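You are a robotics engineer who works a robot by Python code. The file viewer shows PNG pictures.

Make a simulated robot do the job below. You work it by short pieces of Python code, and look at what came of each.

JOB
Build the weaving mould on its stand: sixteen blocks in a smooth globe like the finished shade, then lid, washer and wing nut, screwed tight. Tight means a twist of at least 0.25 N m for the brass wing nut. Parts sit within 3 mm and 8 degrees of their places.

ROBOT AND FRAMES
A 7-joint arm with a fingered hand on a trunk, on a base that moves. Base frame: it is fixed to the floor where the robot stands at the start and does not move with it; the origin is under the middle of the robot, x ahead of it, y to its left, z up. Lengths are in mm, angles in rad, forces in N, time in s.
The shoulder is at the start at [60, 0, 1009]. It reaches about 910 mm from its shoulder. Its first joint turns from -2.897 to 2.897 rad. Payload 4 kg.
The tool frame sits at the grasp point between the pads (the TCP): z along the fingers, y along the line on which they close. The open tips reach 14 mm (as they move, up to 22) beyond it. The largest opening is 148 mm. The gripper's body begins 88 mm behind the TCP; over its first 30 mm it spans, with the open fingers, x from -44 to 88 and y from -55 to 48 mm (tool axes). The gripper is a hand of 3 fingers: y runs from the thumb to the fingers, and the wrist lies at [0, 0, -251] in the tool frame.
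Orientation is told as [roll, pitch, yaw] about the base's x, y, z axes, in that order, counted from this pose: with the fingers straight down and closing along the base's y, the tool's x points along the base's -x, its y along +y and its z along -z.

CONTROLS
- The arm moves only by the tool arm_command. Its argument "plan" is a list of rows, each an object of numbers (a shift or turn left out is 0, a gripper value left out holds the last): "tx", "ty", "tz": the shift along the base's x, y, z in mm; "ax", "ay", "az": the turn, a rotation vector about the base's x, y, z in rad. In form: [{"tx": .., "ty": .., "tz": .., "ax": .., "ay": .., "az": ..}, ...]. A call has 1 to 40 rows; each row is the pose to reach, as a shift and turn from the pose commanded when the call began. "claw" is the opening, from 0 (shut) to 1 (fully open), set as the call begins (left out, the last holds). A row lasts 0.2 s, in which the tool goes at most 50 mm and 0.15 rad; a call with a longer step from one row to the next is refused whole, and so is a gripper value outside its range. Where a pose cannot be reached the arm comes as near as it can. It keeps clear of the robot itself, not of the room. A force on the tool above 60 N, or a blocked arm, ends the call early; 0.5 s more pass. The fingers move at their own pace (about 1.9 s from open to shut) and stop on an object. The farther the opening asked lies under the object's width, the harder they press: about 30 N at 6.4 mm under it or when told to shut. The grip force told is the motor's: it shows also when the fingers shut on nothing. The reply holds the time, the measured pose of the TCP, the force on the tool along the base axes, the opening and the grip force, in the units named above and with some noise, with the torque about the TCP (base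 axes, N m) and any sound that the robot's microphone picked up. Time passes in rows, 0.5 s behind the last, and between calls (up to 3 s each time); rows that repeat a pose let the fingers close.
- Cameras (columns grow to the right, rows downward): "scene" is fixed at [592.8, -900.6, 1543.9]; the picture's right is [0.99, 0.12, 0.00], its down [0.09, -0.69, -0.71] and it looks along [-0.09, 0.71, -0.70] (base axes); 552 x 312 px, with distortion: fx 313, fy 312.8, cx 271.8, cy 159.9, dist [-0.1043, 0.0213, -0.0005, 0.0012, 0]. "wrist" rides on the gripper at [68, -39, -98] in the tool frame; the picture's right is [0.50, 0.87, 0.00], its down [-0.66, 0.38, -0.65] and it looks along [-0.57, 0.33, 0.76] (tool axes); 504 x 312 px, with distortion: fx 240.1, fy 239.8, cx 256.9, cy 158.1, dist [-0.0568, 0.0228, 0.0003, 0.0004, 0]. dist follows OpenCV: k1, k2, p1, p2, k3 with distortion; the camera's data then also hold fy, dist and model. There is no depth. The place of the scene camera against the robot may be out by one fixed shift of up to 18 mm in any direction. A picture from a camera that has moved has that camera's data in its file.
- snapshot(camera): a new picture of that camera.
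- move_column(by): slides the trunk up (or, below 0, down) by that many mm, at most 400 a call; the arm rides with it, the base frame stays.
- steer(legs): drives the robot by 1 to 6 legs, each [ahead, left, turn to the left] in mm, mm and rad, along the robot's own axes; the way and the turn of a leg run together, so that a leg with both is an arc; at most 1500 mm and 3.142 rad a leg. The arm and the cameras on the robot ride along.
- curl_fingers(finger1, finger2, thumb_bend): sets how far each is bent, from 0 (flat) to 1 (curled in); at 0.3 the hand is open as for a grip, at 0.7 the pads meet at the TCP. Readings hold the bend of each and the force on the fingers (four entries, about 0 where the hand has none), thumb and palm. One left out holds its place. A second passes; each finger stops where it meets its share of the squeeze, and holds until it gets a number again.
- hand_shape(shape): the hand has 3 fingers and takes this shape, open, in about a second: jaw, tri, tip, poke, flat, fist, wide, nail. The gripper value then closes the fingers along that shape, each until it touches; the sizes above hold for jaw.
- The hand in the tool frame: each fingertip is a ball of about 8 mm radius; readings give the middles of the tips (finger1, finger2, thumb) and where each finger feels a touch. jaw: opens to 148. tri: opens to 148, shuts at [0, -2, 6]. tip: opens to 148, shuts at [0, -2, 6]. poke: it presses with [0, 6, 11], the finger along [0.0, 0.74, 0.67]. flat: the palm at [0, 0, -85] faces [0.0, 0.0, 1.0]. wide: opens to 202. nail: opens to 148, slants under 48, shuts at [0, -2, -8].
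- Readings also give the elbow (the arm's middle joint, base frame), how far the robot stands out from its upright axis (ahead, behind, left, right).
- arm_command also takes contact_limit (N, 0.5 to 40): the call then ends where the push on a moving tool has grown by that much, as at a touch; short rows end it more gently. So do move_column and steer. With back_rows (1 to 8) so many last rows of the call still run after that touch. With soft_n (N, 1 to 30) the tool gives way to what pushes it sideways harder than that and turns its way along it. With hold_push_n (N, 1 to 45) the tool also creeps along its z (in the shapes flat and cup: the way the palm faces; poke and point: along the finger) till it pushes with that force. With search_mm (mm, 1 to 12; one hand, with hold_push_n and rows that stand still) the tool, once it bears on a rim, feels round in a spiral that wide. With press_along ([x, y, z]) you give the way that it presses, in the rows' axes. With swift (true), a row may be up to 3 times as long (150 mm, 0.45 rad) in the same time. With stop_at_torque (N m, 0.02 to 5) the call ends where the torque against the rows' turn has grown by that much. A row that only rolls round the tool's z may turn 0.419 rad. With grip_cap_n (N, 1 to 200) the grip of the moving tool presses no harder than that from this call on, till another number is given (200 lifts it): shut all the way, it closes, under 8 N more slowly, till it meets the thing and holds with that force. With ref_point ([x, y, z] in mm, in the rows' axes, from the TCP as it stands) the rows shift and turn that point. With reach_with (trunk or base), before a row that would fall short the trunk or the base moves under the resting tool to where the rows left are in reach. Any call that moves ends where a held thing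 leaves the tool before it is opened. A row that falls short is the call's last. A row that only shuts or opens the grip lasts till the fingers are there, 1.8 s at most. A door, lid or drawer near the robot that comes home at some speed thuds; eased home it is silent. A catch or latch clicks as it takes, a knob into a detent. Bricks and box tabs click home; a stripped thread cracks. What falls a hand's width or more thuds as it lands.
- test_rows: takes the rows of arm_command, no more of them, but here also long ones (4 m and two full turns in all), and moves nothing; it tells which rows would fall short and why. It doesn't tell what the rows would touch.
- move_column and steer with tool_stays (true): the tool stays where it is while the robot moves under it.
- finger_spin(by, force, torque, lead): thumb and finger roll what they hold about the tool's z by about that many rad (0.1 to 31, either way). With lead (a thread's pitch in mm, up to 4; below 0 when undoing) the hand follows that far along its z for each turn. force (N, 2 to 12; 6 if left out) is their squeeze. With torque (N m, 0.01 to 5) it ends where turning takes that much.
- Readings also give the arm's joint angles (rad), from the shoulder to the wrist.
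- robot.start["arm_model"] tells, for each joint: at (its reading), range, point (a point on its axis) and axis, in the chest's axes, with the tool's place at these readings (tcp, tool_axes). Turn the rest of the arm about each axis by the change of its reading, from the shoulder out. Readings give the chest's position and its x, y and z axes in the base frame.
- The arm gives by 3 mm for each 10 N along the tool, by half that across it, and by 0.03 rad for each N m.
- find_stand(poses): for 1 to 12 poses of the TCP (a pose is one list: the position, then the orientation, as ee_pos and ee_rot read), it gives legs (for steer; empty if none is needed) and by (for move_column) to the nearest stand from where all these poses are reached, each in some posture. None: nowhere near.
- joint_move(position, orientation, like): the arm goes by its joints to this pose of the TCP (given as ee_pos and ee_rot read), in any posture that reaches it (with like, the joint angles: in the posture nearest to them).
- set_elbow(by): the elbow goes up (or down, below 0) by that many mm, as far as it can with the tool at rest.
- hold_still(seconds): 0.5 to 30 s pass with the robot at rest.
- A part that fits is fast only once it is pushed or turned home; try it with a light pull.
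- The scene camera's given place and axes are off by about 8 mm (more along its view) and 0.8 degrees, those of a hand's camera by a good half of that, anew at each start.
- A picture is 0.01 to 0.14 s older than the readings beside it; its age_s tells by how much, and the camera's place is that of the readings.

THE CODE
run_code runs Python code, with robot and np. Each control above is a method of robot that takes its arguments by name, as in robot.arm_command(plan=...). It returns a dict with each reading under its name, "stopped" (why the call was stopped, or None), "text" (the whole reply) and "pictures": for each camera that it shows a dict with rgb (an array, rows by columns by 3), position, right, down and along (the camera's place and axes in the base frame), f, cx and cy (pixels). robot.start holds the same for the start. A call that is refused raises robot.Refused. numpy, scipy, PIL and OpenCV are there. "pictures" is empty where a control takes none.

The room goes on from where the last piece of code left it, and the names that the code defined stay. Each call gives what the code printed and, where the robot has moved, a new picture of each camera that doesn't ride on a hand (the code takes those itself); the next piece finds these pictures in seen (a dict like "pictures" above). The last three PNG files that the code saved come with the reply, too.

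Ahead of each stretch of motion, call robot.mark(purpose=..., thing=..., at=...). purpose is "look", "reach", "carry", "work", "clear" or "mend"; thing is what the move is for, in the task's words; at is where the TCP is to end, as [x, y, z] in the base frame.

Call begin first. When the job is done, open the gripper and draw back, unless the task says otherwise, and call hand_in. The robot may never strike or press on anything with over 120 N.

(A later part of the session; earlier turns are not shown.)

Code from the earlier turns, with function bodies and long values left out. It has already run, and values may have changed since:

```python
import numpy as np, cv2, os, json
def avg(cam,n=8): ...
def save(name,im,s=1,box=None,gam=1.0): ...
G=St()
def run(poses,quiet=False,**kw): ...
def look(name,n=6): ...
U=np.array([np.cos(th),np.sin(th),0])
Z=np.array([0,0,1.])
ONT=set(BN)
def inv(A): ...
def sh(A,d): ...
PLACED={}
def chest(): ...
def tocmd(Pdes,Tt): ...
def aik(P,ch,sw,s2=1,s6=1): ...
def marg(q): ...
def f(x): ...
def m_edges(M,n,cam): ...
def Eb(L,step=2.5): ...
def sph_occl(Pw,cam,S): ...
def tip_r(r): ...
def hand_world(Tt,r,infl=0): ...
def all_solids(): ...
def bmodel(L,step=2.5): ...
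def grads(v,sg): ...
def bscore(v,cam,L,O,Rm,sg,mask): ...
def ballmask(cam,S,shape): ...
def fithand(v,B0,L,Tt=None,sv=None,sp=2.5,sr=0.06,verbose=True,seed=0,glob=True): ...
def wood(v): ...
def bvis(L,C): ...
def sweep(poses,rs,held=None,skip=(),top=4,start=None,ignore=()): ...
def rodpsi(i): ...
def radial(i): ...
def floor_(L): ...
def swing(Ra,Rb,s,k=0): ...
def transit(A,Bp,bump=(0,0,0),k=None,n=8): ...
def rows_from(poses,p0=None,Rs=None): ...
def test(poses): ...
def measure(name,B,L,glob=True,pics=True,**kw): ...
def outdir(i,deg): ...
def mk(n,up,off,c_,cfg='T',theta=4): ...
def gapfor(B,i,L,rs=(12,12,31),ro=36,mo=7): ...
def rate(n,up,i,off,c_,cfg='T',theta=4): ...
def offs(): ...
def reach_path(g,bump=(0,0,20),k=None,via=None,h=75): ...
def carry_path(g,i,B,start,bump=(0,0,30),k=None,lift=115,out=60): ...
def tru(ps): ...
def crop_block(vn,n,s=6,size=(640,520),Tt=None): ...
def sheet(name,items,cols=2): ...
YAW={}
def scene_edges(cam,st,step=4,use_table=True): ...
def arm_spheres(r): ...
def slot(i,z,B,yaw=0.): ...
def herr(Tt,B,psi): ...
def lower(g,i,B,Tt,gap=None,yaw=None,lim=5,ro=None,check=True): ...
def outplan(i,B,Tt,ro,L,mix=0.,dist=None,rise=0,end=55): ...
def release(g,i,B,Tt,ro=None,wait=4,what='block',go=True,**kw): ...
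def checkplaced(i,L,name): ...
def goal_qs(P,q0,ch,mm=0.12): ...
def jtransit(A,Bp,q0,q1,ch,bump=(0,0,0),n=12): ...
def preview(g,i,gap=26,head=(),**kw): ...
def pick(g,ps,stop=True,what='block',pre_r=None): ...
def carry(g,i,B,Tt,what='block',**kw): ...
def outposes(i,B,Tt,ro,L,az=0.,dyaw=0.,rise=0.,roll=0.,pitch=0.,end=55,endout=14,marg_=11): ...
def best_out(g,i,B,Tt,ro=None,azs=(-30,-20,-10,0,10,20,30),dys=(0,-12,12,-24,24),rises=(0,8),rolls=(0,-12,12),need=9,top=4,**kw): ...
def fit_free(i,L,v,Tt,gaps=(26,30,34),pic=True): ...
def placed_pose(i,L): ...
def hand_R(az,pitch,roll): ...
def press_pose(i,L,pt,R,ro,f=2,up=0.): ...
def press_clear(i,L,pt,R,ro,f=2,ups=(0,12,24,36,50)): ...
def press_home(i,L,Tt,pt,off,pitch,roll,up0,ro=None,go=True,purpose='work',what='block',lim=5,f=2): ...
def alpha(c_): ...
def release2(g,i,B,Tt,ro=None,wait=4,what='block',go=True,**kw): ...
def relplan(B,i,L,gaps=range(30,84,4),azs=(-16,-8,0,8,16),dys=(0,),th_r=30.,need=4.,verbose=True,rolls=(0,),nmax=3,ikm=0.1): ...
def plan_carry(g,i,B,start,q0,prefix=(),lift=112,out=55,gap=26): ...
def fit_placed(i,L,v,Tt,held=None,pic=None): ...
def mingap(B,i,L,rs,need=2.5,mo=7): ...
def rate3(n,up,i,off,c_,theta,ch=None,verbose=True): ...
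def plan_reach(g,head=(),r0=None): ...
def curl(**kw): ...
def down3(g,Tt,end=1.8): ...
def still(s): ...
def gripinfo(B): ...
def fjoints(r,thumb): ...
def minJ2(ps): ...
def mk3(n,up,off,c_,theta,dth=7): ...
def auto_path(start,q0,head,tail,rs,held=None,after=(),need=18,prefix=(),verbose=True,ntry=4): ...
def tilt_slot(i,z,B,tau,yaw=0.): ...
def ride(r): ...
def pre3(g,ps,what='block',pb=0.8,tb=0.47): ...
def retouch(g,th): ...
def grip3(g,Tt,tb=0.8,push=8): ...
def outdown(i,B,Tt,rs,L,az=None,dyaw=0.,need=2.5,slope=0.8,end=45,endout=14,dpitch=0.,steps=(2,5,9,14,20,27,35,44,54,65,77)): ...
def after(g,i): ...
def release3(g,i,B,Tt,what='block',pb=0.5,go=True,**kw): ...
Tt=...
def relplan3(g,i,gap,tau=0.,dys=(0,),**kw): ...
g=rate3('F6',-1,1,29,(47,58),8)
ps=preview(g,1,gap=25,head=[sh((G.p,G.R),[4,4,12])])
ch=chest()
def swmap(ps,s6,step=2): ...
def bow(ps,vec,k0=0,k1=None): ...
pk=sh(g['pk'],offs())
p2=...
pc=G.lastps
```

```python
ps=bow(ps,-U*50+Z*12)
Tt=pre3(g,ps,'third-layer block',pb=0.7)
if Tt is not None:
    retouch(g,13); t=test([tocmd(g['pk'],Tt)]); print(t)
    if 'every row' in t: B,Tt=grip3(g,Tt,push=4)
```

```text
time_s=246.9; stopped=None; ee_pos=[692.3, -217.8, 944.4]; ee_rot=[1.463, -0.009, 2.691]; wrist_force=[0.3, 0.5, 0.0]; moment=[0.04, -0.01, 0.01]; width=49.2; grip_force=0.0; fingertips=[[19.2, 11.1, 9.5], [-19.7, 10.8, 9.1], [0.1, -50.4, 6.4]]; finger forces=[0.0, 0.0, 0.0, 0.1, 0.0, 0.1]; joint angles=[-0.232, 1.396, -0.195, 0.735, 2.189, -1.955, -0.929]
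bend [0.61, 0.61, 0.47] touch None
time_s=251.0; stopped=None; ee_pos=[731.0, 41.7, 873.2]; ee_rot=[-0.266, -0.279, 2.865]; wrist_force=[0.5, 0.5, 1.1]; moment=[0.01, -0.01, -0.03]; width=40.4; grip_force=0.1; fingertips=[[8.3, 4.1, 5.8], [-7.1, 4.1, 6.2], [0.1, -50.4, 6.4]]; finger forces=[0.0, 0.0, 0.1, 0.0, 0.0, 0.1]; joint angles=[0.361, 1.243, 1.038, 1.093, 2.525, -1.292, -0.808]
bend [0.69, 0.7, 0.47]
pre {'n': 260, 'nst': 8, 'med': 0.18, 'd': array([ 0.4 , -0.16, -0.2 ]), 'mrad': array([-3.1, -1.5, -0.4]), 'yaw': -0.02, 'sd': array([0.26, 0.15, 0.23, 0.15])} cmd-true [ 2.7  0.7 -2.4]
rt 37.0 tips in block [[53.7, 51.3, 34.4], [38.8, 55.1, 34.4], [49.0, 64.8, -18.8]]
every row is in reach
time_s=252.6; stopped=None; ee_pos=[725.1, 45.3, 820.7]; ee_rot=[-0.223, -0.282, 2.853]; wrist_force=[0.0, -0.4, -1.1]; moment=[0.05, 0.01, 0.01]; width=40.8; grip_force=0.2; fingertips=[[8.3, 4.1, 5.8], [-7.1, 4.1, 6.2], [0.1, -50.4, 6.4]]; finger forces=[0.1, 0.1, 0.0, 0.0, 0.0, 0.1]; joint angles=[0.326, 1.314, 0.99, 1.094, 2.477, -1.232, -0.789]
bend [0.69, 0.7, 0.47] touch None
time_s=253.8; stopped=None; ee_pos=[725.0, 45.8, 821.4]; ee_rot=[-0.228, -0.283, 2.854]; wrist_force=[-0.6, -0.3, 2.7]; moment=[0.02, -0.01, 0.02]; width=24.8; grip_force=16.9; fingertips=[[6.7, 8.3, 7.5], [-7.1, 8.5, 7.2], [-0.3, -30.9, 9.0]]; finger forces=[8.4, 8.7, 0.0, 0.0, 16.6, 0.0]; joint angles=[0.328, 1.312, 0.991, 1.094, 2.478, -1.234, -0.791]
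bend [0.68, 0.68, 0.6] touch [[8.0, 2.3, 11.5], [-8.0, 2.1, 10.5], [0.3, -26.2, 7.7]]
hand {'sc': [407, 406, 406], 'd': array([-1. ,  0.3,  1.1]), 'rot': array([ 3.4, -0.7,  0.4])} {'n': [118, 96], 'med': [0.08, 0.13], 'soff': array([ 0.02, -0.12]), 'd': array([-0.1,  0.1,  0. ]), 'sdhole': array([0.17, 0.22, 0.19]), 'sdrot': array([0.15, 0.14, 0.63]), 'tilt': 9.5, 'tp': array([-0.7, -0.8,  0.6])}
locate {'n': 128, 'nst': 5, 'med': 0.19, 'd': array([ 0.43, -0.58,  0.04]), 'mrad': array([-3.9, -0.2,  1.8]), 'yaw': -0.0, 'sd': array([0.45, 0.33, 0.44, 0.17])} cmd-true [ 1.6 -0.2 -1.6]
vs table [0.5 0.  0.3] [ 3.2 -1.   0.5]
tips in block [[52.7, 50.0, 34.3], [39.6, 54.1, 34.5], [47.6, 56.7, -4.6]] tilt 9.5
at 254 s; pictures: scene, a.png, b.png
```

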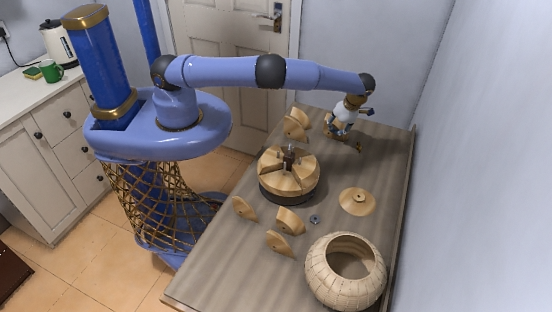

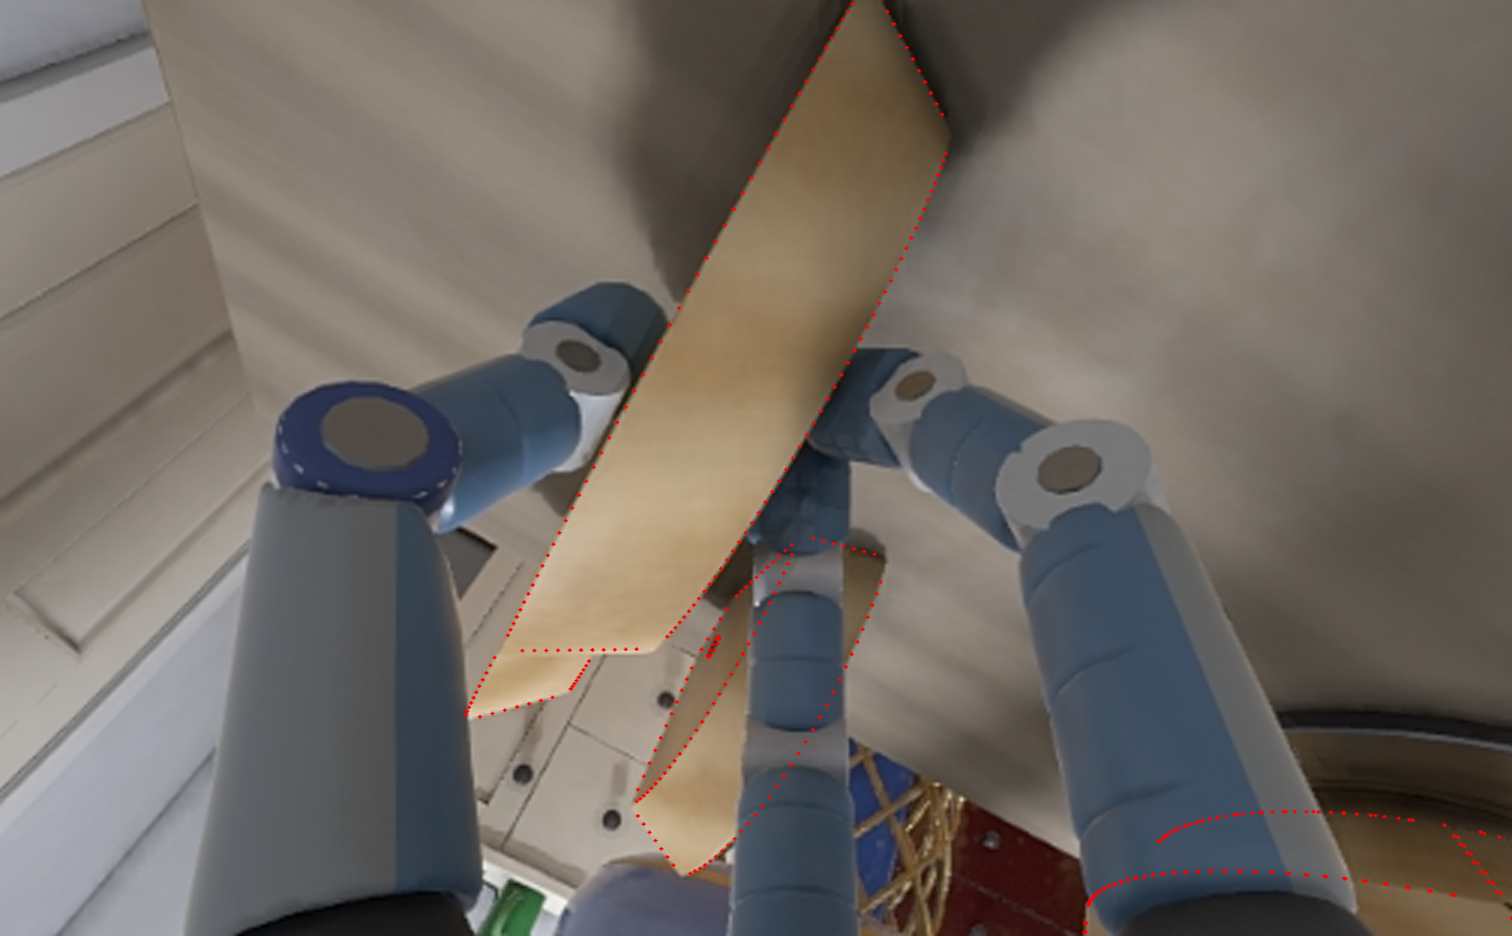

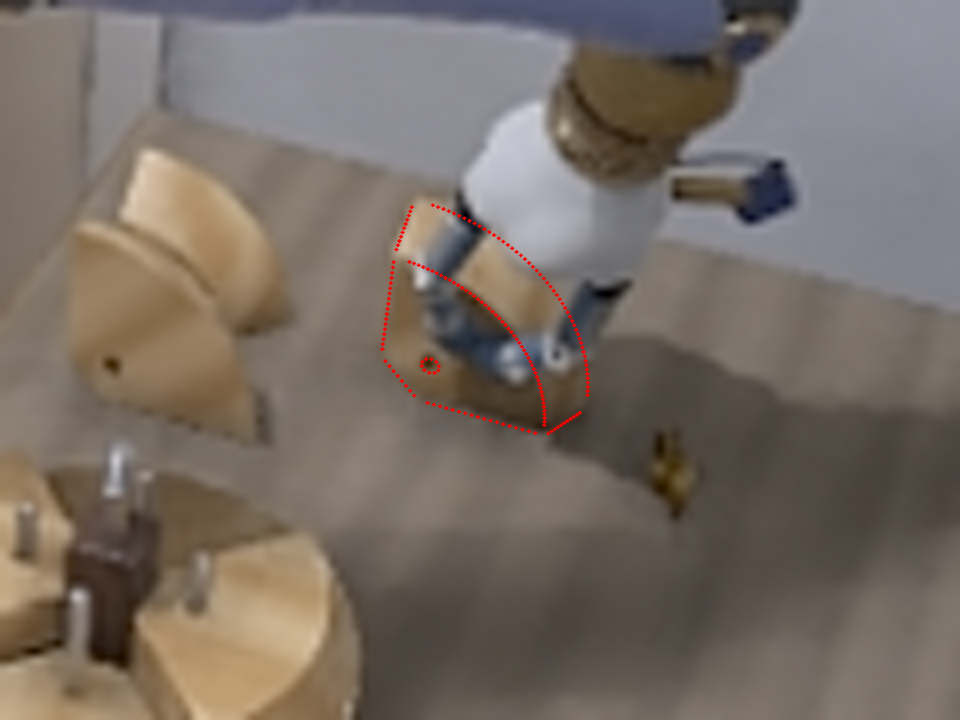

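```python
g['lift']=100
B,Tt=carry(g,1,B,Tt,what='third-layer block',gap=26); gripinfo(B); print(G.r['bend'],G.r.get('touch')); print({k:round(np.degrees(y),1) for k,y in YAW.items()}); print(mingap(B,1,3,[10,10,32]))
```

```text
21 line [0. 0. 0.] [-0.6  0.9  0.   1.9  2.  -1.6 -0.4] (48.2, 'rod', 'held', 11) J2 0.83 every row is in reach
[(11.3, 'post', 'held', 19), (11.5, 'stud', 'held', 19), (17.0, 'rod', 'held', 19)]
time_s=258.5; stopped=None; ee_pos=[577.7, -132.2, 936.2]; ee_rot=[1.405, 0.003, -2.922]; wrist_force=[1.5, -0.2, -1.0]; moment=[0.06, 0.0, -0.04]; width=24.4; grip_force=17.3; fingertips=[[7.4, 7.1, 6.3], [-6.5, 5.6, 6.5], [0.0, -32.2, 9.5]]; finger forces=[8.9, 8.7, 0.1, 0.0, 16.7, 0.0]; joint angles=[-0.304, 0.89, 0.272, 1.998, 1.808, -1.674, -0.209]
hand {'sc': [452, 451, 451], 'd': array([ 0.3,  0.8, -1.6]), 'rot': array([ 3. , -2.7,  0.5])} {'n': [113, 85], 'med': [0.16, 0.07], 'soff': array([ 0.01, -0.08]), 'd': array([-0. , -0.3,  0.2]), 'sdhole': array([0.19, 0.2 , 0.22]), 'sdrot': array([0.17, 0.15, 0.61]), 'tilt': 7.2, 'tp': array([1. , 1.3, 1.5])}
locate {'n': 259, 'nst': 41, 'med': 0.29, 'd': array([ 0.06, -0.13,  0.05]), 'mrad': array([1.5, 0.7, 1.7]), 'yaw': -0.07, 'sd': array([0.24, 0.29, 0.21, 0.15])} cmd-true [ 2.4  0.2 -1.9]
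hole (array([ -0.14,   0.95, 906.35]), array([ 2.05, -1.6 ,  0.28]))
placed rod2 L3: yaw 0.3+-0.2 dz -0.2 dxy [-0.7 -0.2] n [137, 34] good 95
placed rod0 L3: yaw 0.2+-0.4 dz 0.0 dxy [0.3 0.1] n [174, 49] good 147
tips in block [[54.2, 51.3, 34.7], [40.8, 55.3, 33.4], [47.1, 55.2, -4.6]] tilt 7.2
[0.69, 0.69, 0.6] [[5.5, 2.2, 9.3], [-7.0, 2.3, 9.4], [0.3, -26.6, 8.4]]
{(0, 1): np.float64(0.3), (2, 1): np.float64(-0.1), (3, 1): np.float64(0.8), (1, 1): np.float64(0.5), (1, 2): np.float64(0.2), (2, 2): np.float64(0.8), (0, 2): np.float64(-0.0), (3, 2): np.float64(-1.3), (2, 3): np.float64(0.3), (0, 3): np.float64(0.2)}
(np.float64(26.0), ('P1L2', 'Th'))
at 258 s; pictures: scene, a.png, b.png
```

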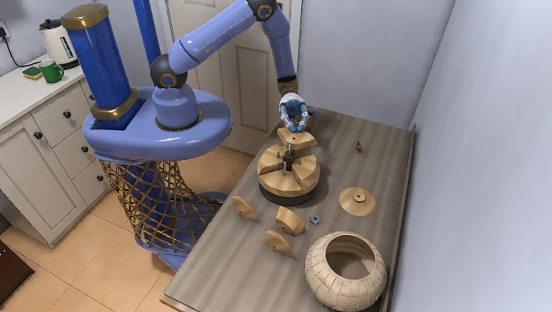

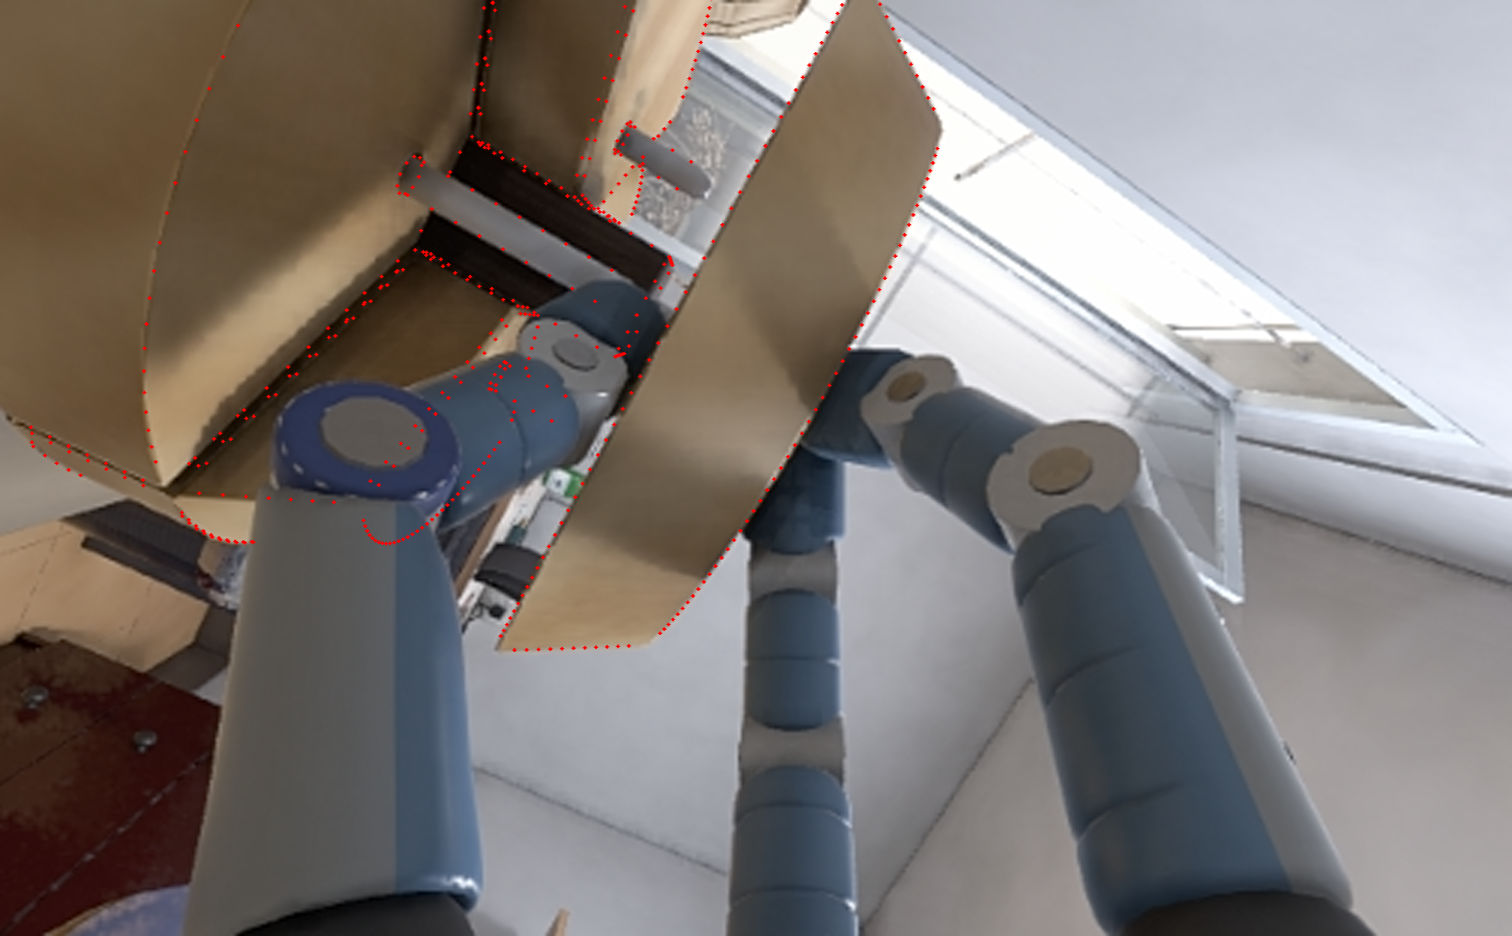

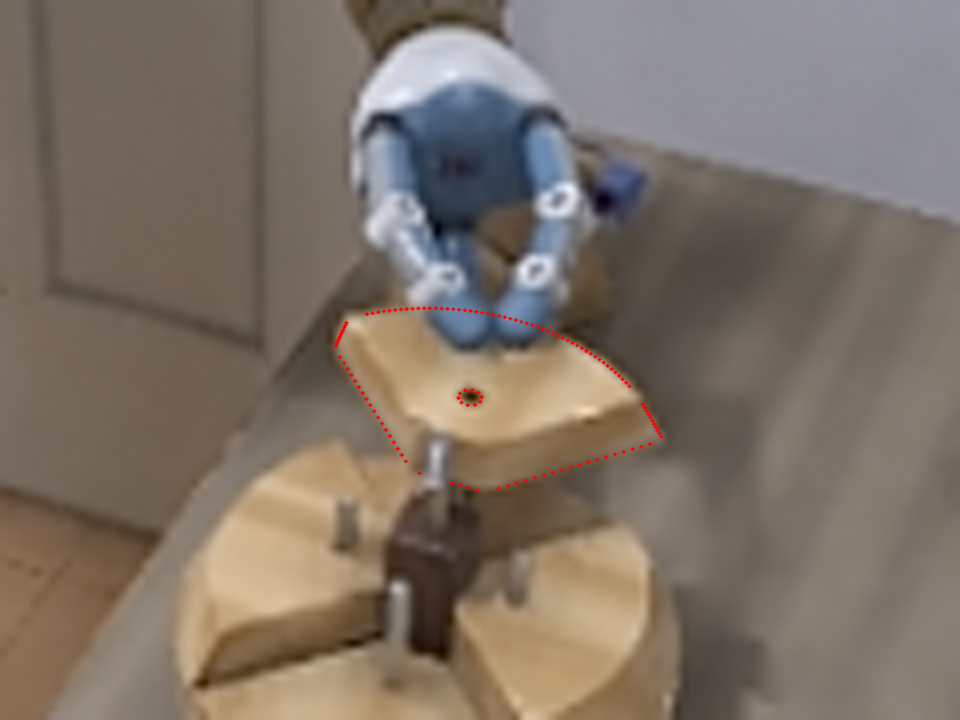

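```python
B,Tt=lower(g,1,B,Tt,gap=26,check=True,lim=6); gripinfo(B)
release3(g,1,B,Tt,dyaw=-6,slope=0.05,go=False)
```

```text
gap 26 ('P1L2', 'Th') yaw 0.2 every row is in reach
time_s=260.4; stopped=None; ee_pos=[580.1, -131.4, 899.2]; ee_rot=[1.446, -0.011, -2.925]; wrist_force=[-0.3, -0.2, -1.0]; moment=[0.03, -0.02, 0.01]; width=24.3; grip_force=17.0; fingertips=[[7.4, 7.1, 6.3], [-6.5, 5.6, 6.5], [0.0, -32.2, 9.5]]; finger forces=[9.1, 8.6, 0.0, 0.0, 16.8, 0.1]; joint angles=[-0.333, 1.026, 0.237, 1.927, 1.794, -1.688, -0.159]
hand {'sc': None, 'd': array([ 0.4,  0. , -0.1]), 'rot': array([ 0.3, -0.2, -0.3])} {'n': [108, 76], 'med': [0.17, 0.18], 'soff': array([0.07, 0.07]), 'd': array([ 0.1, -0.1,  0. ]), 'sdhole': array([0.2 , 0.21, 0.24]), 'sdrot': array([0.2 , 0.17, 0.69]), 'tilt': 6.9, 'tp': array([1.1, 0.7, 0.7])}
locate {'n': 144, 'nst': 15, 'med': 0.53, 'd': array([-0.05,  0.4 , -0.52]), 'mrad': array([ 0.9, -0. , -0.1]), 'yaw': 0.0, 'sd': array([0.32, 0.51, 0.24, 0.17])} cmd-true [ 1.7 -0.7 -1.8]
hole (array([  1.3 ,   0.72, 869.57]), array([ 0.14, -0.43, -0.45])) gap 25.7
tips in block [[53.8, 51.5, 34.7], [40.5, 55.3, 33.4], [46.6, 55.2, -4.6]] tilt 6.9
37.0 [ 0.   0.   0.   0.   0.   0.  -0.5] 8 [(3.6, 'P1L2', 'Th', 0), (13.4, 'N5', 'palm', 6), (27.8, 'N6', 'wrist', 0)] [(18.9, 'N5', 'palm', 0)] every row is in reach
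NOT MOVED
at 260 s; pictures: scene, a.png, b.png
```

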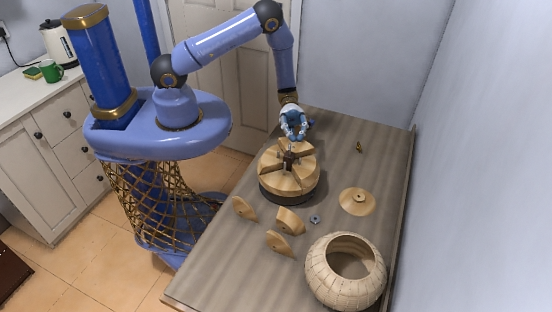

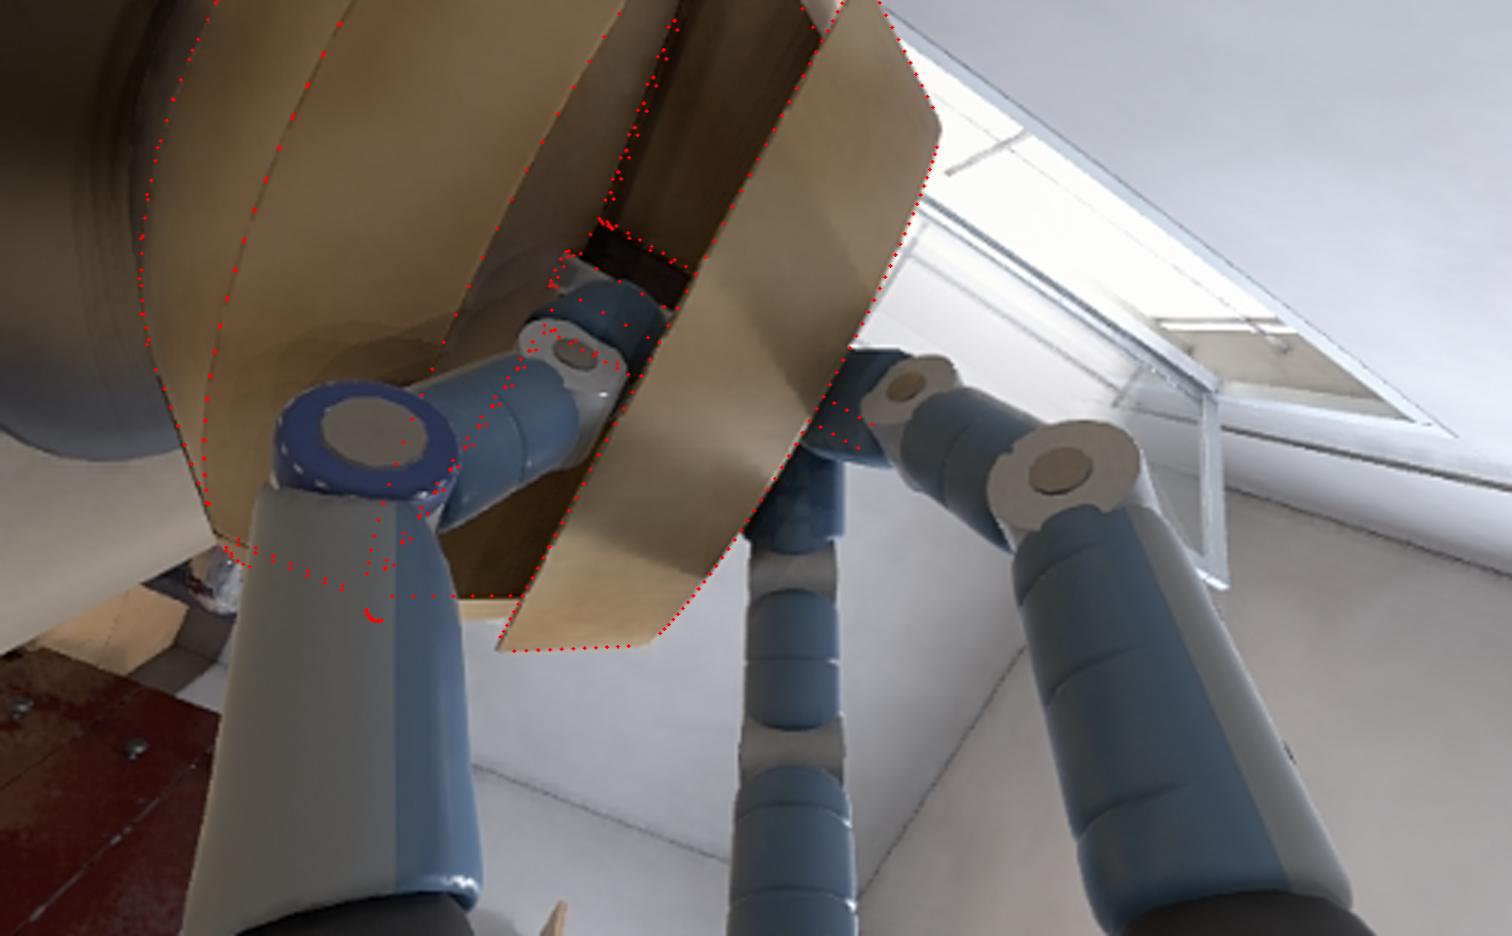

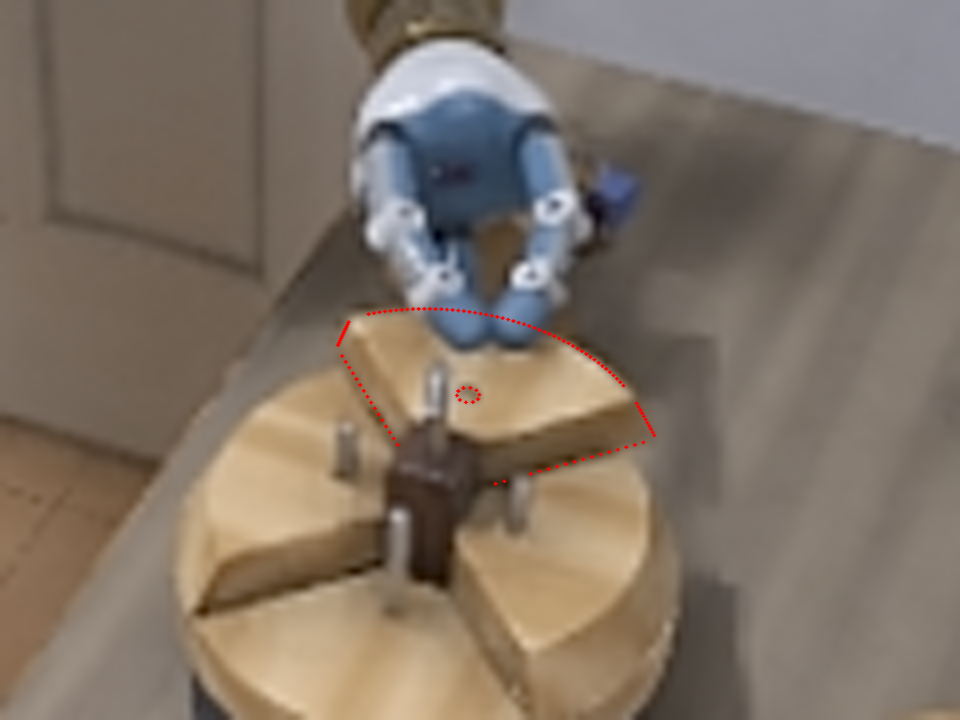

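```python
def release3(g,i,B,Tt,what='block',pb=0.5,tb=None,go=True,**kw):
    L=g['L']; rt=-G.r['fingertips'][2][1]; rs=[42,42,rt]
    o,dist,zs,az=outdown(i,B,Tt,rs,L,**kw); ps=[tocmd(P,Tt) for P in o]; cl=sweep(o,rs,top=3,start=Tt); t=test(ps); PLACED[(i,L)]=g['n']; c2=sweep(o[-3:],rs,top=1); del PLACED[(i,L)]
    print(dist,zs,round(az),cl,c2,t[:120]); G.outps=ps
    if not go or 'every row' not in t or cl[0][0]<0.3: print('NOT MOVED'); return None
    robot.mark(purpose='clear',thing=what,at=ps[-1][0].tolist())
    curl(finger1=pb,finger2=pb,**({} if tb is None else dict(thumb_bend=tb))); G.v0=look('o'+g['n'],2); G.v0['sv']=avg('scene',2)
    if G.r['finger forces'][4]>4: print('THUMB LOADED, not withdrawn'); save('a.png',G.v0['rgb'],2); return None
    r=run(ps); print([l for l in r['text'].split('\n') if ':' not in l or 'sound' in l]); Tt=after(g,i); save('c.png',G.v0['rgb'],2); return Tt
Tt2=release3(g,1,B,Tt,what='third-layer block',dyaw=-6,slope=0.05)
if Tt2 is not None: Tt=Tt2
```

```text
37.0 [ 0.   0.   0.   0.   0.   0.  -0.5] 8 [(3.6, 'P1L2', 'Th', 0), (13.4, 'N5', 'palm', 6), (27.8, 'N6', 'wrist', 0)] [(18.9, 'N5', 'palm', 0)] every row is in reach
time_s=261.7; stopped=None; ee_pos=[579.8, -131.2, 899.5]; ee_rot=[1.444, -0.011, -2.923]; wrist_force=[-1.1, 0.3, 0.0]; moment=[0.02, 0.0, -0.02]; width=44.1; grip_force=0.6; fingertips=[[27.9, 19.2, 6.8], [-29.2, 19.8, 8.2], [0.1, -33.1, 9.4]]; finger forces=[0.0, 0.0, 0.1, 0.1, 0.8, 0.0]; joint angles=[-0.333, 1.025, 0.237, 1.929, 1.794, -1.688, -0.159]
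bend [0.56, 0.55, 0.6] touch [None, None, [0.4, -26.4, 8.5]]
time_s=264.2; stopped=None; ee_pos=[587.2, -80.8, 951.1]; ee_rot=[1.442, -0.014, -3.027]; wrist_force=[-0.8, -0.7, 0.1]; moment=[0.02, 0.0, 0.01]; width=52.8; grip_force=0.1; fingertips=[[39.4, 23.4, 5.0], [-38.0, 22.0, 6.0], [-0.6, -33.1, 8.6]]; finger forces=[0.1, 0.0, 0.1, 0.1, 0.0, 0.0]; joint angles=[-0.475, 0.939, 0.164, 1.766, 1.993, -1.751, -0.358]
[]
rod1 L3: yaw 0.4 gap -0.2+-0.1 dxy [-0.2  0.5] droop 0.3 side -0.1 n [55, 123] good 142
placed rod1 L3: yaw -0.0+-0.4 dz -0.4 dxy [-0.1  0.7] n [54, 122] good 132
at 264 s; pictures: scene, a.png, b.png, c.png
```

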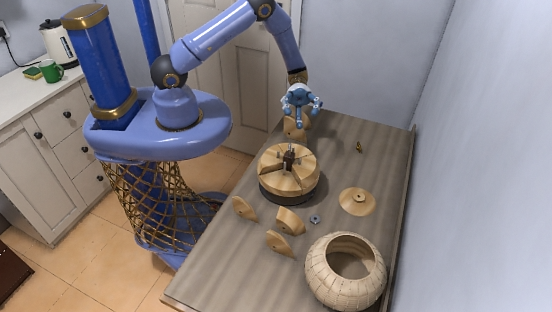

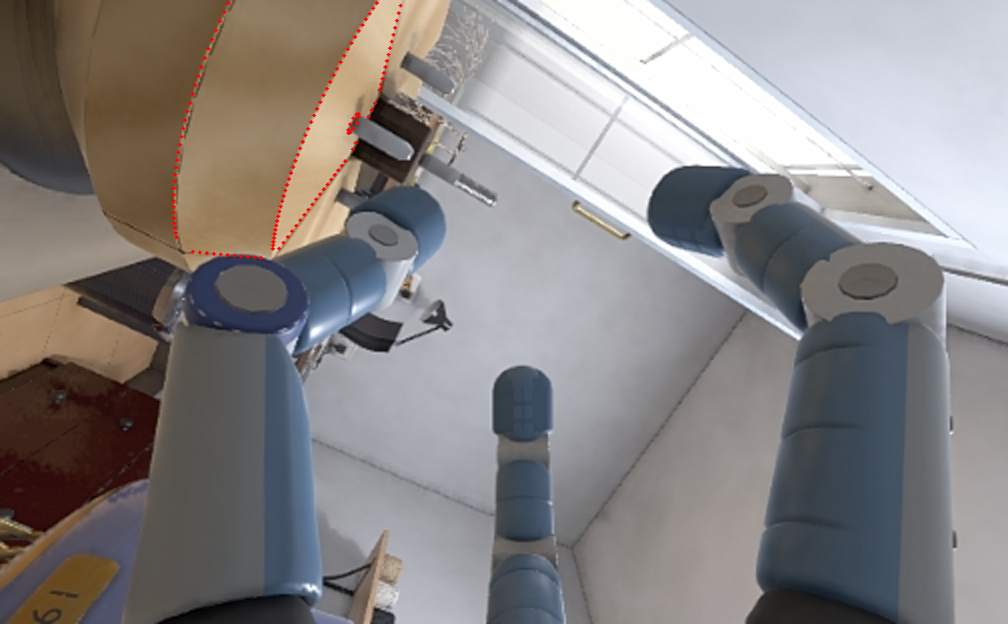

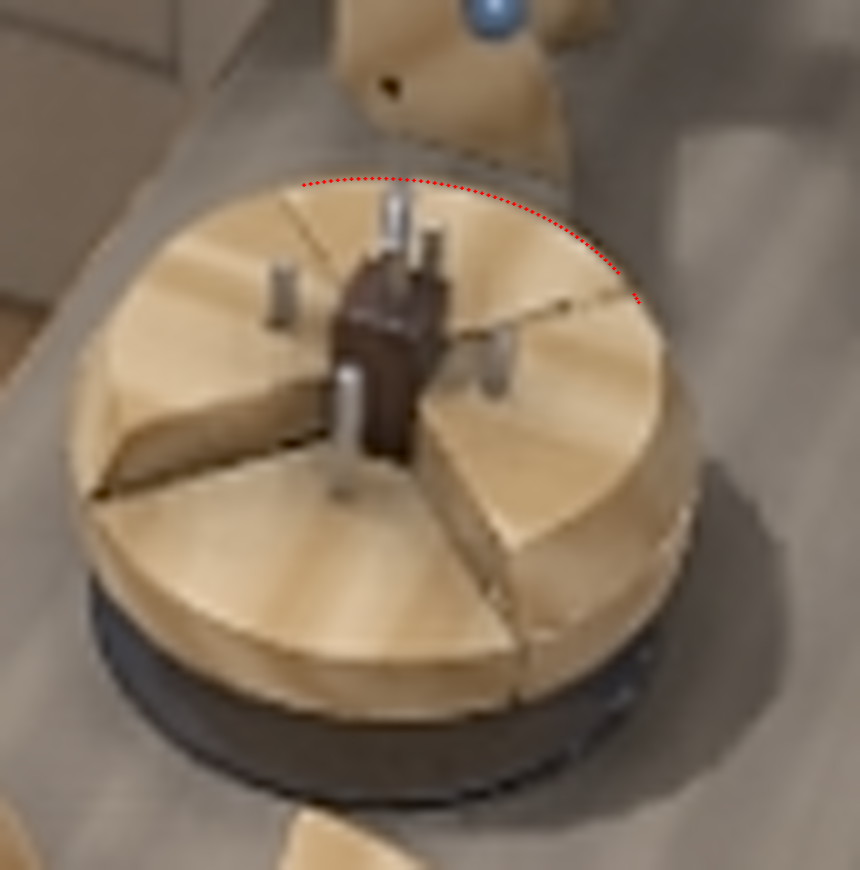

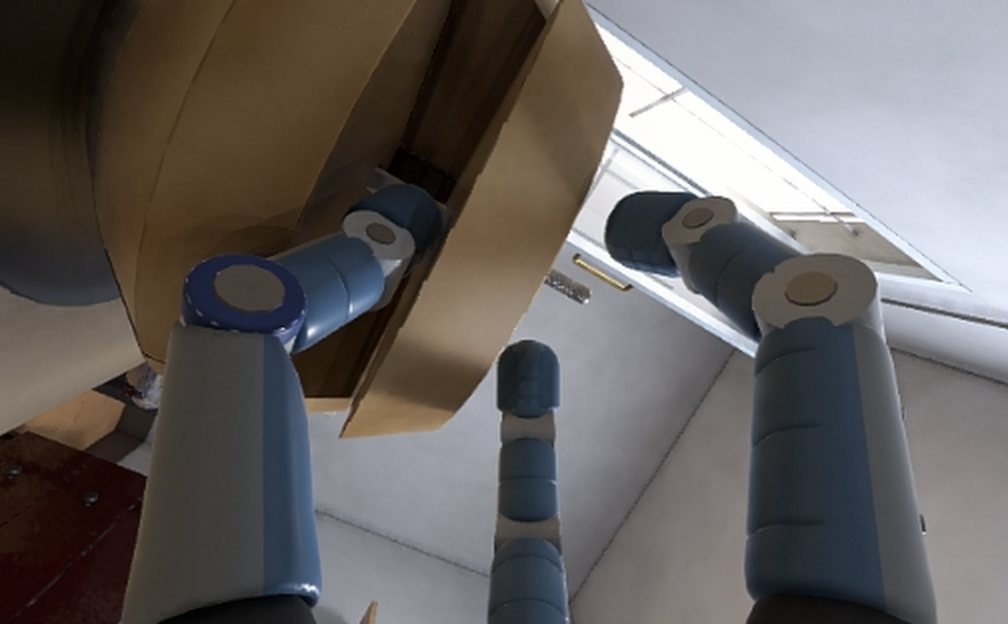

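```python
for off in (22,32,42):
    g=rate3('N5',1,3,off,(47,58),8); relplan3(g,3,26,dys=(0,),slope=0.05)
g=rate3('N5',1,3,30,(47,58),8); g['lift']=100
ps=preview(g,3,gap=26,head=[sh((G.p,G.R),[2,6,10])]); print(minJ2(ps),sweep(tru(ps),[45,45,50],top=3,start=Tt)); print(np.array([p for p,R in ps]).round(0)[::2]); ch=chest(); swmap(ps,-1,3); print(np.array([p for p,R in G.lastps]).round(0)[::3]); swmap(G.lastps,-1,3)
```

```text
N5 L3 rod3 off22 th8 (47, 58) a 11.3 m [14. 10.] hole 37 own 0.7 pick (14.9, 'N6', 'F1') gap 24.0 ('P3L2', 'Th') (26.7, 'rod', 'F1') IK [0.77 0.65 0.68]
  dy 0 37.0 [0. 0. 0. 0. 0. 0. 0.] -11 [(4.2, 'N3', 'cam', 4), (5.0, 'P3L2', 'Th', 0), (30.0, 'rod', 'Th', 0)] [0.65, 0.67, 0.76]
N5 L3 rod3 off32 th8 (47, 58) a 11.3 m [15.  9.] hole 36 own 0.7 pick (13.4, 'N6', 'F1') gap 25.0 ('P3L2', 'Th') (25.3, 'rod', 'F1') IK [0.97 0.57 0.52]
  dy 0 37.0 [ 0.   0.   0.   0.   0.   0.  -0.5] -11 [(4.5, 'P3L2', 'Th', 0), (13.1, 'N3', 'cam', 5), (30.0, 'rod', 'Th', 0)] [0.57, 0.66, 0.63]
N5 L3 rod3 off42 th8 (47, 58) a 11.3 m [16.  8.] hole 35 own 0.7 pick (12.5, 'N6', 'F1') gap 25.0 ('P3L2', 'Th') (23.9, 'rod', 'F1') IK [0.82 0.42 0.37]
  dy 0 37.0 [ 0.   0.   0.   0.   0.   0.  -0.5] -11 [(3.8, 'P3L2', 'Th', 0), (14.6, 'N3', 'Th', 6), (29.7, 'P3L1', 'Th', 0)] [0.42, 0.5, 0.47]
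N5 L3 rod3 off30 th8 (47, 58) a 11.3 m [15.  9.] hole 36 own 0.7 pick (14.1, 'N6', 'F1') gap 24.0 ('P3L2', 'Th') (25.5, 'rod', 'F1') IK [0.93 0.6  0.55]
  31 line [0. 0. 0.] [ 0.1  0.8  0.7  1.5  2.6 -1.4  2.6] (39.9, 'N5', 'F2', 6) J2 0.72 every row is in reach
  44 mix [-35.   6.  60.] [ 1.2  0.9  0.   1.9 -2.  -1.6  0.4] (25.0, 'disc', 'wrist', 7) J2 0.56 would fall short: row 34, 35, 36, 37, 38, 39 (row 34: joint 2, 6 at its end (1 is at the shoulder); short by 2
  44 mix [ 0.  0. 60.] [ 1.2  0.9  0.   1.9 -2.  -1.6  0.4] (32.0, 'P1L3', 'held', 1) J2 0.6 would fall short: row 34, 35, 36, 37, 38, 39 (row 34: joint 2, 6 at its end (1 is at the shoulder); short by 2
  44 mix [35. -6. 60.] [ 1.2  0.9  0.   1.9 -2.  -1.6  0.4] (24.7, 'stud', 'neck', 6) J2 0.63 would fall short: row 34, 35, 36, 37, 38, 39 (row 34: joint 2, 6 at its end (1 is at the shoulder); short by 1
  45 lag [ 69. -11. 150.] [ 1.7  1.   0.6  1.9 -2.3 -1.2  0.6] (18.5, 'disc', 'wrist', 8) J2 0.61 would fall short: row 31, 32, 33, 34, 35, 36, 37, 38, 39, 40 (row 31: joint 4 at its end (1 is at the shoulder
  45 mix [ 0.  0. 30.] [ 1.7  1.   0.6  1.9 -2.3 -1.2  0.6] (23.2, 'P1L3', 'held', 1) J2 0.57 would fall short: row 34, 35, 36, 37, 38, 39, 40 (row 34: joint 2, 6 at its end (1 is at the shoulder); short 
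  45 mix [-35.   6.  60.] [ 1.7  1.   0.6  1.9 -2.3 -1.2  0.6] (31.6, 'P1L3', 'held', 1) J2 0.48 would fall short: row 34, 35, 36, 37, 38, 39, 40 (row 34: joint 2, 6 at its end (1 is at the shoulder); short 
  45 mix [ 0.  0. 60.] [ 1.7  1.   0.6  1.9 -2.3 -1.2  0.6] (33.1, 'P1L3', 'held', 1) J2 0.52 would fall short: row 34, 35, 36, 37, 38, 39, 40 (row 34: joint 2, 6 at its end (1 is at the shoulder); short 
  46 joint [-35.   6.  60.] [ 1.7  1.   0.6  1.9 -2.3 -1.2  0.6] (18.9, 'P1L3', 'held', 1) J2 0.57 every row is in reach
  46 joint [35. -6. 60.] [ 1.2  0.9  0.   1.9 -2.  -1.6  0.4] (19.0, 'P1L3', 'held', 0) J2 0.7 every row is in reach
  46 joint [ 69. -11.  30.] [ 1.2  0.9  0.   1.9 -2.  -1.6  0.4] (19.1, 'P1L3', 'held', 0) J2 0.74 every row is in reach
  46 joint [ 0.  0. 60.] [ 1.7  1.   0.6  1.9 -2.3 -1.2  0.6] (23.4, 'P1L3', 'held', 1) J2 0.65 every row is in reach
  51 mix [ 69. -11.   0.] [ 1.5  0.9  0.4  1.9  0.9  1.3 -2.6] (18.7, 'P0L3', 'held', 8) J2 0.49 every row is in reach
  46 joint [35. -6. 30.] [ 1.7  1.   0.6  1.9 -2.3 -1.2  0.6] (21.5, 'P0L3', 'held', 1) J2 0.71 every row is in reach
  46 joint [ 69. -11.  60.] [ 1.2  0.9  0.   1.9 -2.  -1.6  0.4] (22.6, 'P1L3', 'held', 0) J2 0.72 every row is in reach
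  51 mix [ 69. -11.   0.] [ 2.   1.3  1.1  1.9  0.3  1.  -2.1] (19.2, 'P0L3', 'held', 8) J2 0.51 every row is in reach
  51 joint [-35.   6.  30.] [ 2.   1.3  1.1  1.9  0.3  1.  -2.1] (31.6, 'lid', 'held', 3) J2 0.65 every row is in reach
  51 joint [0. 0. 0.] [ 1.5  0.9  0.4  1.9  0.9  1.3 -2.6] (21.9, 'lid', 'held', 3) J2 0.7 every row is in reach
  51 joint [ 0.  0. 30.] [ 2.   1.3  1.1  1.9  0.3  1.  -2.1] (30.0, 'lid', 'held', 3) J2 0.7 would fall short: row 25, 26, 27, 28, 29 (row 25: joint 2, 7 at its end (1 is at the shoulder); short by 22.0 
  51 joint [35. -6. 30.] [ 2.   1.3  1.1  1.9  0.3  1.  -2.1] (30.6, 'lid', 'held', 3) J2 0.72 would fall short: row 25, 26, 27, 28, 29 (row 25: joint 2, 7 at its end (1 is at the shoulder); short by 25.0 
  51 mix [35. -6. 60.] [ 2.   1.3  1.1  1.9  0.3  1.  -2.1] (35.4, 'P0L3', 'held', 8) J2 0.31 every row is in reach
  51 mix [35. -6. 60.] [ 1.5  0.9  0.4  1.9  0.9  1.3 -2.6] (28.9, 'P0L3', 'held', 8) J2 0.29 every row is in reach
  51 mix [ 0.  0. 60.] [ 2.   1.3  1.1  1.9  0.3  1.  -2.1] (26.0, 'rod', 'held', 8) J2 0.23 every row is in reach
  51 mix [ 0.  0. 60.] [ 1.5  0.9  0.4  1.9  0.9  1.3 -2.6] (22.5, 'rod', 'held', 7) J2 0.21 every row is in reach
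  51 lead [-35.   6. 100.] [ 1.5  0.9  0.4  1.9  0.9  1.3 -2.6] (29.3, 'stud', 'held', 7) J2 0.11 would fall short: row 19, 20, 21, 22, 23, 24, 25, 26, 27, 28, 29 (row 19: joint 4 at its end (1 is at the shou
  51 lag [ 69. -11.  60.] [ 1.5  0.9  0.4  1.9  0.9  1.3 -2.6] (19.5, 'stud', 'held', 8) J2 0.07 every row is in reach
0.73 [(26.0, 'N5', 'F1', 30), (41.8, 'N6', 'F1', 30), (49.1, 'P1L3', 'Th', 0)]
[[590. -75. 959.]
 [591. -65. 957.]
 [591. -56. 954.]
 [591. -47. 950.]
 [591. -38. 947.]
 [591. -29. 944.]
 [591. -20. 940.]
 [592. -11. 937.]
 [592.  -3. 934.]
 [592.   6. 930.]
 [592.  15. 927.]
 [592.  23. 924.]
 [592.  32. 921.]
 [593.  41. 917.]
 [592.  49. 910.]
 [588.  51. 872.]]
 0 |   +#####+.      | [-0.6  0.9  0.   1.7  2.1 -1.7 -0.4]
 3 |   .+####++.     | [-0.6  0.9  0.   1.7  2.2 -1.6 -0.2]
 6 |.   .+####+.     | [-0.6  0.9  0.   1.6  2.3 -1.6  0.1]
 9 |+    .+###++.    | [-0.6  0.9  0.   1.5  2.4 -1.6  0.4]
12 |+.    .+###+.    | [-0.5  0.8  0.   1.5  2.5 -1.6  0.7]
15 |#+.    ++##++.   | [-0.5  0.8  0.   1.5  2.6 -1.5  1. ]
18 |##+.    +###++.  | [-0.5  0.8  0.   1.4  2.7 -1.5  1.2]
21 |###+    .+###++. | [-0.4  0.8  0.   1.4  2.8 -1.4  1.5]
24 |####+    .+###++.| [-0.4  0.8  0.   1.5  2.9 -1.4  1.8]
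27 |####+.    +####++| [-0.4  0.7  0.   1.5  3.  -1.3  2.1]
30 |#####+.   +##++..| [-0.4  0.8  0.   1.5  3.1 -1.2  2.2]
[[590. -75. 959.]
 [591. -60. 956.]
 [591. -47. 950.]
 [591. -33. 945.]
 [591. -20. 940.]
 [592.  -7. 935.]
 [592.   6. 930.]
 [592.  19. 926.]
 [592.  32. 921.]
 [593.  45. 916.]
 [588.  51. 872.]]
 0 |   +#####+.      | [-0.6  0.9  0.   1.7  2.1 -1.7 -0.4]
 3 |   .+####++.     | [-0.6  0.9  0.   1.7  2.2 -1.6 -0.2]
 6 |.   .+####+.     | [-0.6  0.9  0.   1.6  2.3 -1.6  0.1]
 9 |+    .+###++.    | [-0.6  0.9  0.   1.5  2.4 -1.6  0.4]
12 |+.    .+###+.    | [-0.5  0.8  0.   1.5  2.5 -1.6  0.7]
15 |#+.    ++##++.   | [-0.5  0.8  0.   1.5  2.6 -1.5  1. ]
18 |##+.    +###++.  | [-0.5  0.8  0.   1.4  2.7 -1.5  1.2]
21 |###+    .+###++. | [-0.4  0.8  0.   1.4  2.8 -1.4  1.5]
24 |####+    .+###++.| [-0.4  0.8  0.   1.5  2.9 -1.4  1.8]
27 |####+.    +####++| [-0.4  0.7  0.   1.5  3.  -1.3  2.1]
30 |#####+.   +##++..| [-0.4  0.8  0.   1.5  3.1 -1.2  2.2]
at 264 s; pictures: scene
```

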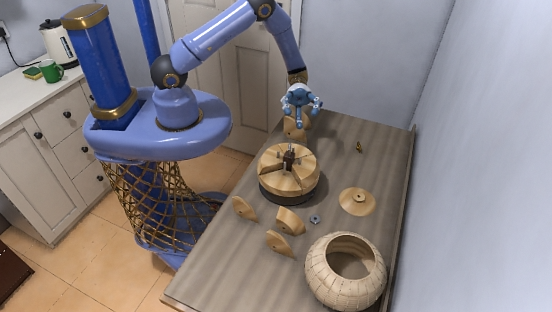

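```python
_gq0=goal_qs; G.qf=None
def goal_qs(P,q0,ch,mm=0.12):
    out=_gq0(P,q0,ch,mm); return [o for o in out if G.qf is None or G.qf(o[1])]
def preview2(g,i,gap,head=(),f1=None,f2=None):
    G.qf=f1; ps,q1=plan_reach(g,head); G.qf=f2; pc=None
    if ps is not None:
        ONT.discard(g['n']); pk=sh(g['pk'],offs()); pc,q2=plan_carry(g,i,inv(g['GR']),pk,q1,prefix=ps+[pk],gap=gap); ONT.add(g['n'])
    G.qf=None; return ps,pc
g=rate3('N5',1,3,34,(47,58),8); g['lift']=100
ps,pc=preview2(g,3,26,head=[sh((G.p,G.R),[2,6,10])],f1=lambda q:q[5]>0,f2=lambda q:q[5]>0)
if ps is not None: print(minJ2(ps),sweep(tru(ps),[45,45,50],top=3,start=Tt)); print(np.array([p for p,R in ps]).round(0)[::2]); swmap(ps,-1,3); swmap(ps,1,3)
```

```text
N5 L3 rod3 off34 th8 (47, 58) a 11.3 m [15.  9.] hole 36 own 0.7 pick (12.8, 'N6', 'F1') gap 25.0 ('P3L2', 'Th') (25.0, 'rod', 'F1') IK [0.94 0.54 0.49]
  30 mix [0. 0. 0.] [-0.9  0.8 -0.8  1.6  0.4  1.3 -1.3] (39.6, 'N5', 'Th', 9) J2 0.45 every row is in reach
  25 joint [  0.   0. 150.] [ 1.   0.9 -0.2  1.9  1.3  1.7 -2.8] (18.2, 'stud', 'held', 10) J2 0.48 every row is in reach
0.45 [(23.5, 'N5', 'F1', 29), (39.7, 'N6', 'F1', 29), (49.1, 'P1L3', 'Th', 0)]
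[[593. -75. 958.]
 [616. -63. 947.]
 [638. -48. 938.]
 [656. -29. 932.]
 [669.  -9. 927.]
 [676.  12. 922.]
 [678.  31. 917.]
 [675.  47. 912.]
 [668.  60. 907.]
 [658.  68. 903.]
 [645.  71. 899.]
 [630.  70. 899.]
 [615.  64. 901.]
 [598.  56. 909.]
 [587.  51. 887.]]
 0 |   +#####++      | [-0.6  0.9  0.   1.8  2.1 -1.7 -0.4]
 3 |  .########+.    | [-0.6  0.8  0.   1.9  1.9 -1.4 -0.4]
 6 |# +##########+.  | [-0.6  0.7  0.   2.1  1.6 -1.1 -0.4]
 9 |###############+.| [-0.6  0.6  0.   2.2  1.2 -0.9 -0.4]
12 |#################| [-0.5  0.5  0.   2.3  0.9 -0.7 -0.5]
15 |#################| [-0.4  0.5  0.   2.3  0.6 -0.4 -0.6]
18 |#################| [-0.3  0.4  0.   2.2  1.3 -0.  -1.6]
21 |######## . .+####| [-0.3  0.5  0.   2.  -3.  -0.4  2.5]
24 |######+   ++.    | [-0.4  0.5  0.   1.8  3.1 -0.8  2.4]
27 |#####+    +#++.. | [-0.4  0.7  0.   1.6  3.1 -1.2  2.3]
 0 |#########++      | [-0.6  0.9  0.   1.8 -1.1  1.7  2.7]
 3 |#########+++.    | [-0.6  0.8  0.   1.9 -1.3  1.4  2.7]
 6 |#############+.  | [-0.6  0.7  0.   2.1 -1.6  1.1  2.7]
 9 |##.# .++#######+.| [-0.6  0.6  0.   2.2 -1.9  0.9  2.7]
12 |###+ . +#########| [-0.5  0.5  0.   2.3 -2.3  0.7  2.7]
15 |######  #########| [-0.4  0.5  0.   2.3 -2.5  0.4  2.5]
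18 |#################| [-0.3  0.4  0.   2.2 -1.9  0.   1.6]
21 |#################| [-0.3  0.5  0.   2.   0.1  0.4 -0.7]
24 |#################| [-0.4  0.5  0.   1.8 -0.   0.8 -0.8]
27 |################+| [-0.4  0.7  0.   1.6 -0.1  1.2 -0.9]
at 264 s; pictures: scene
```

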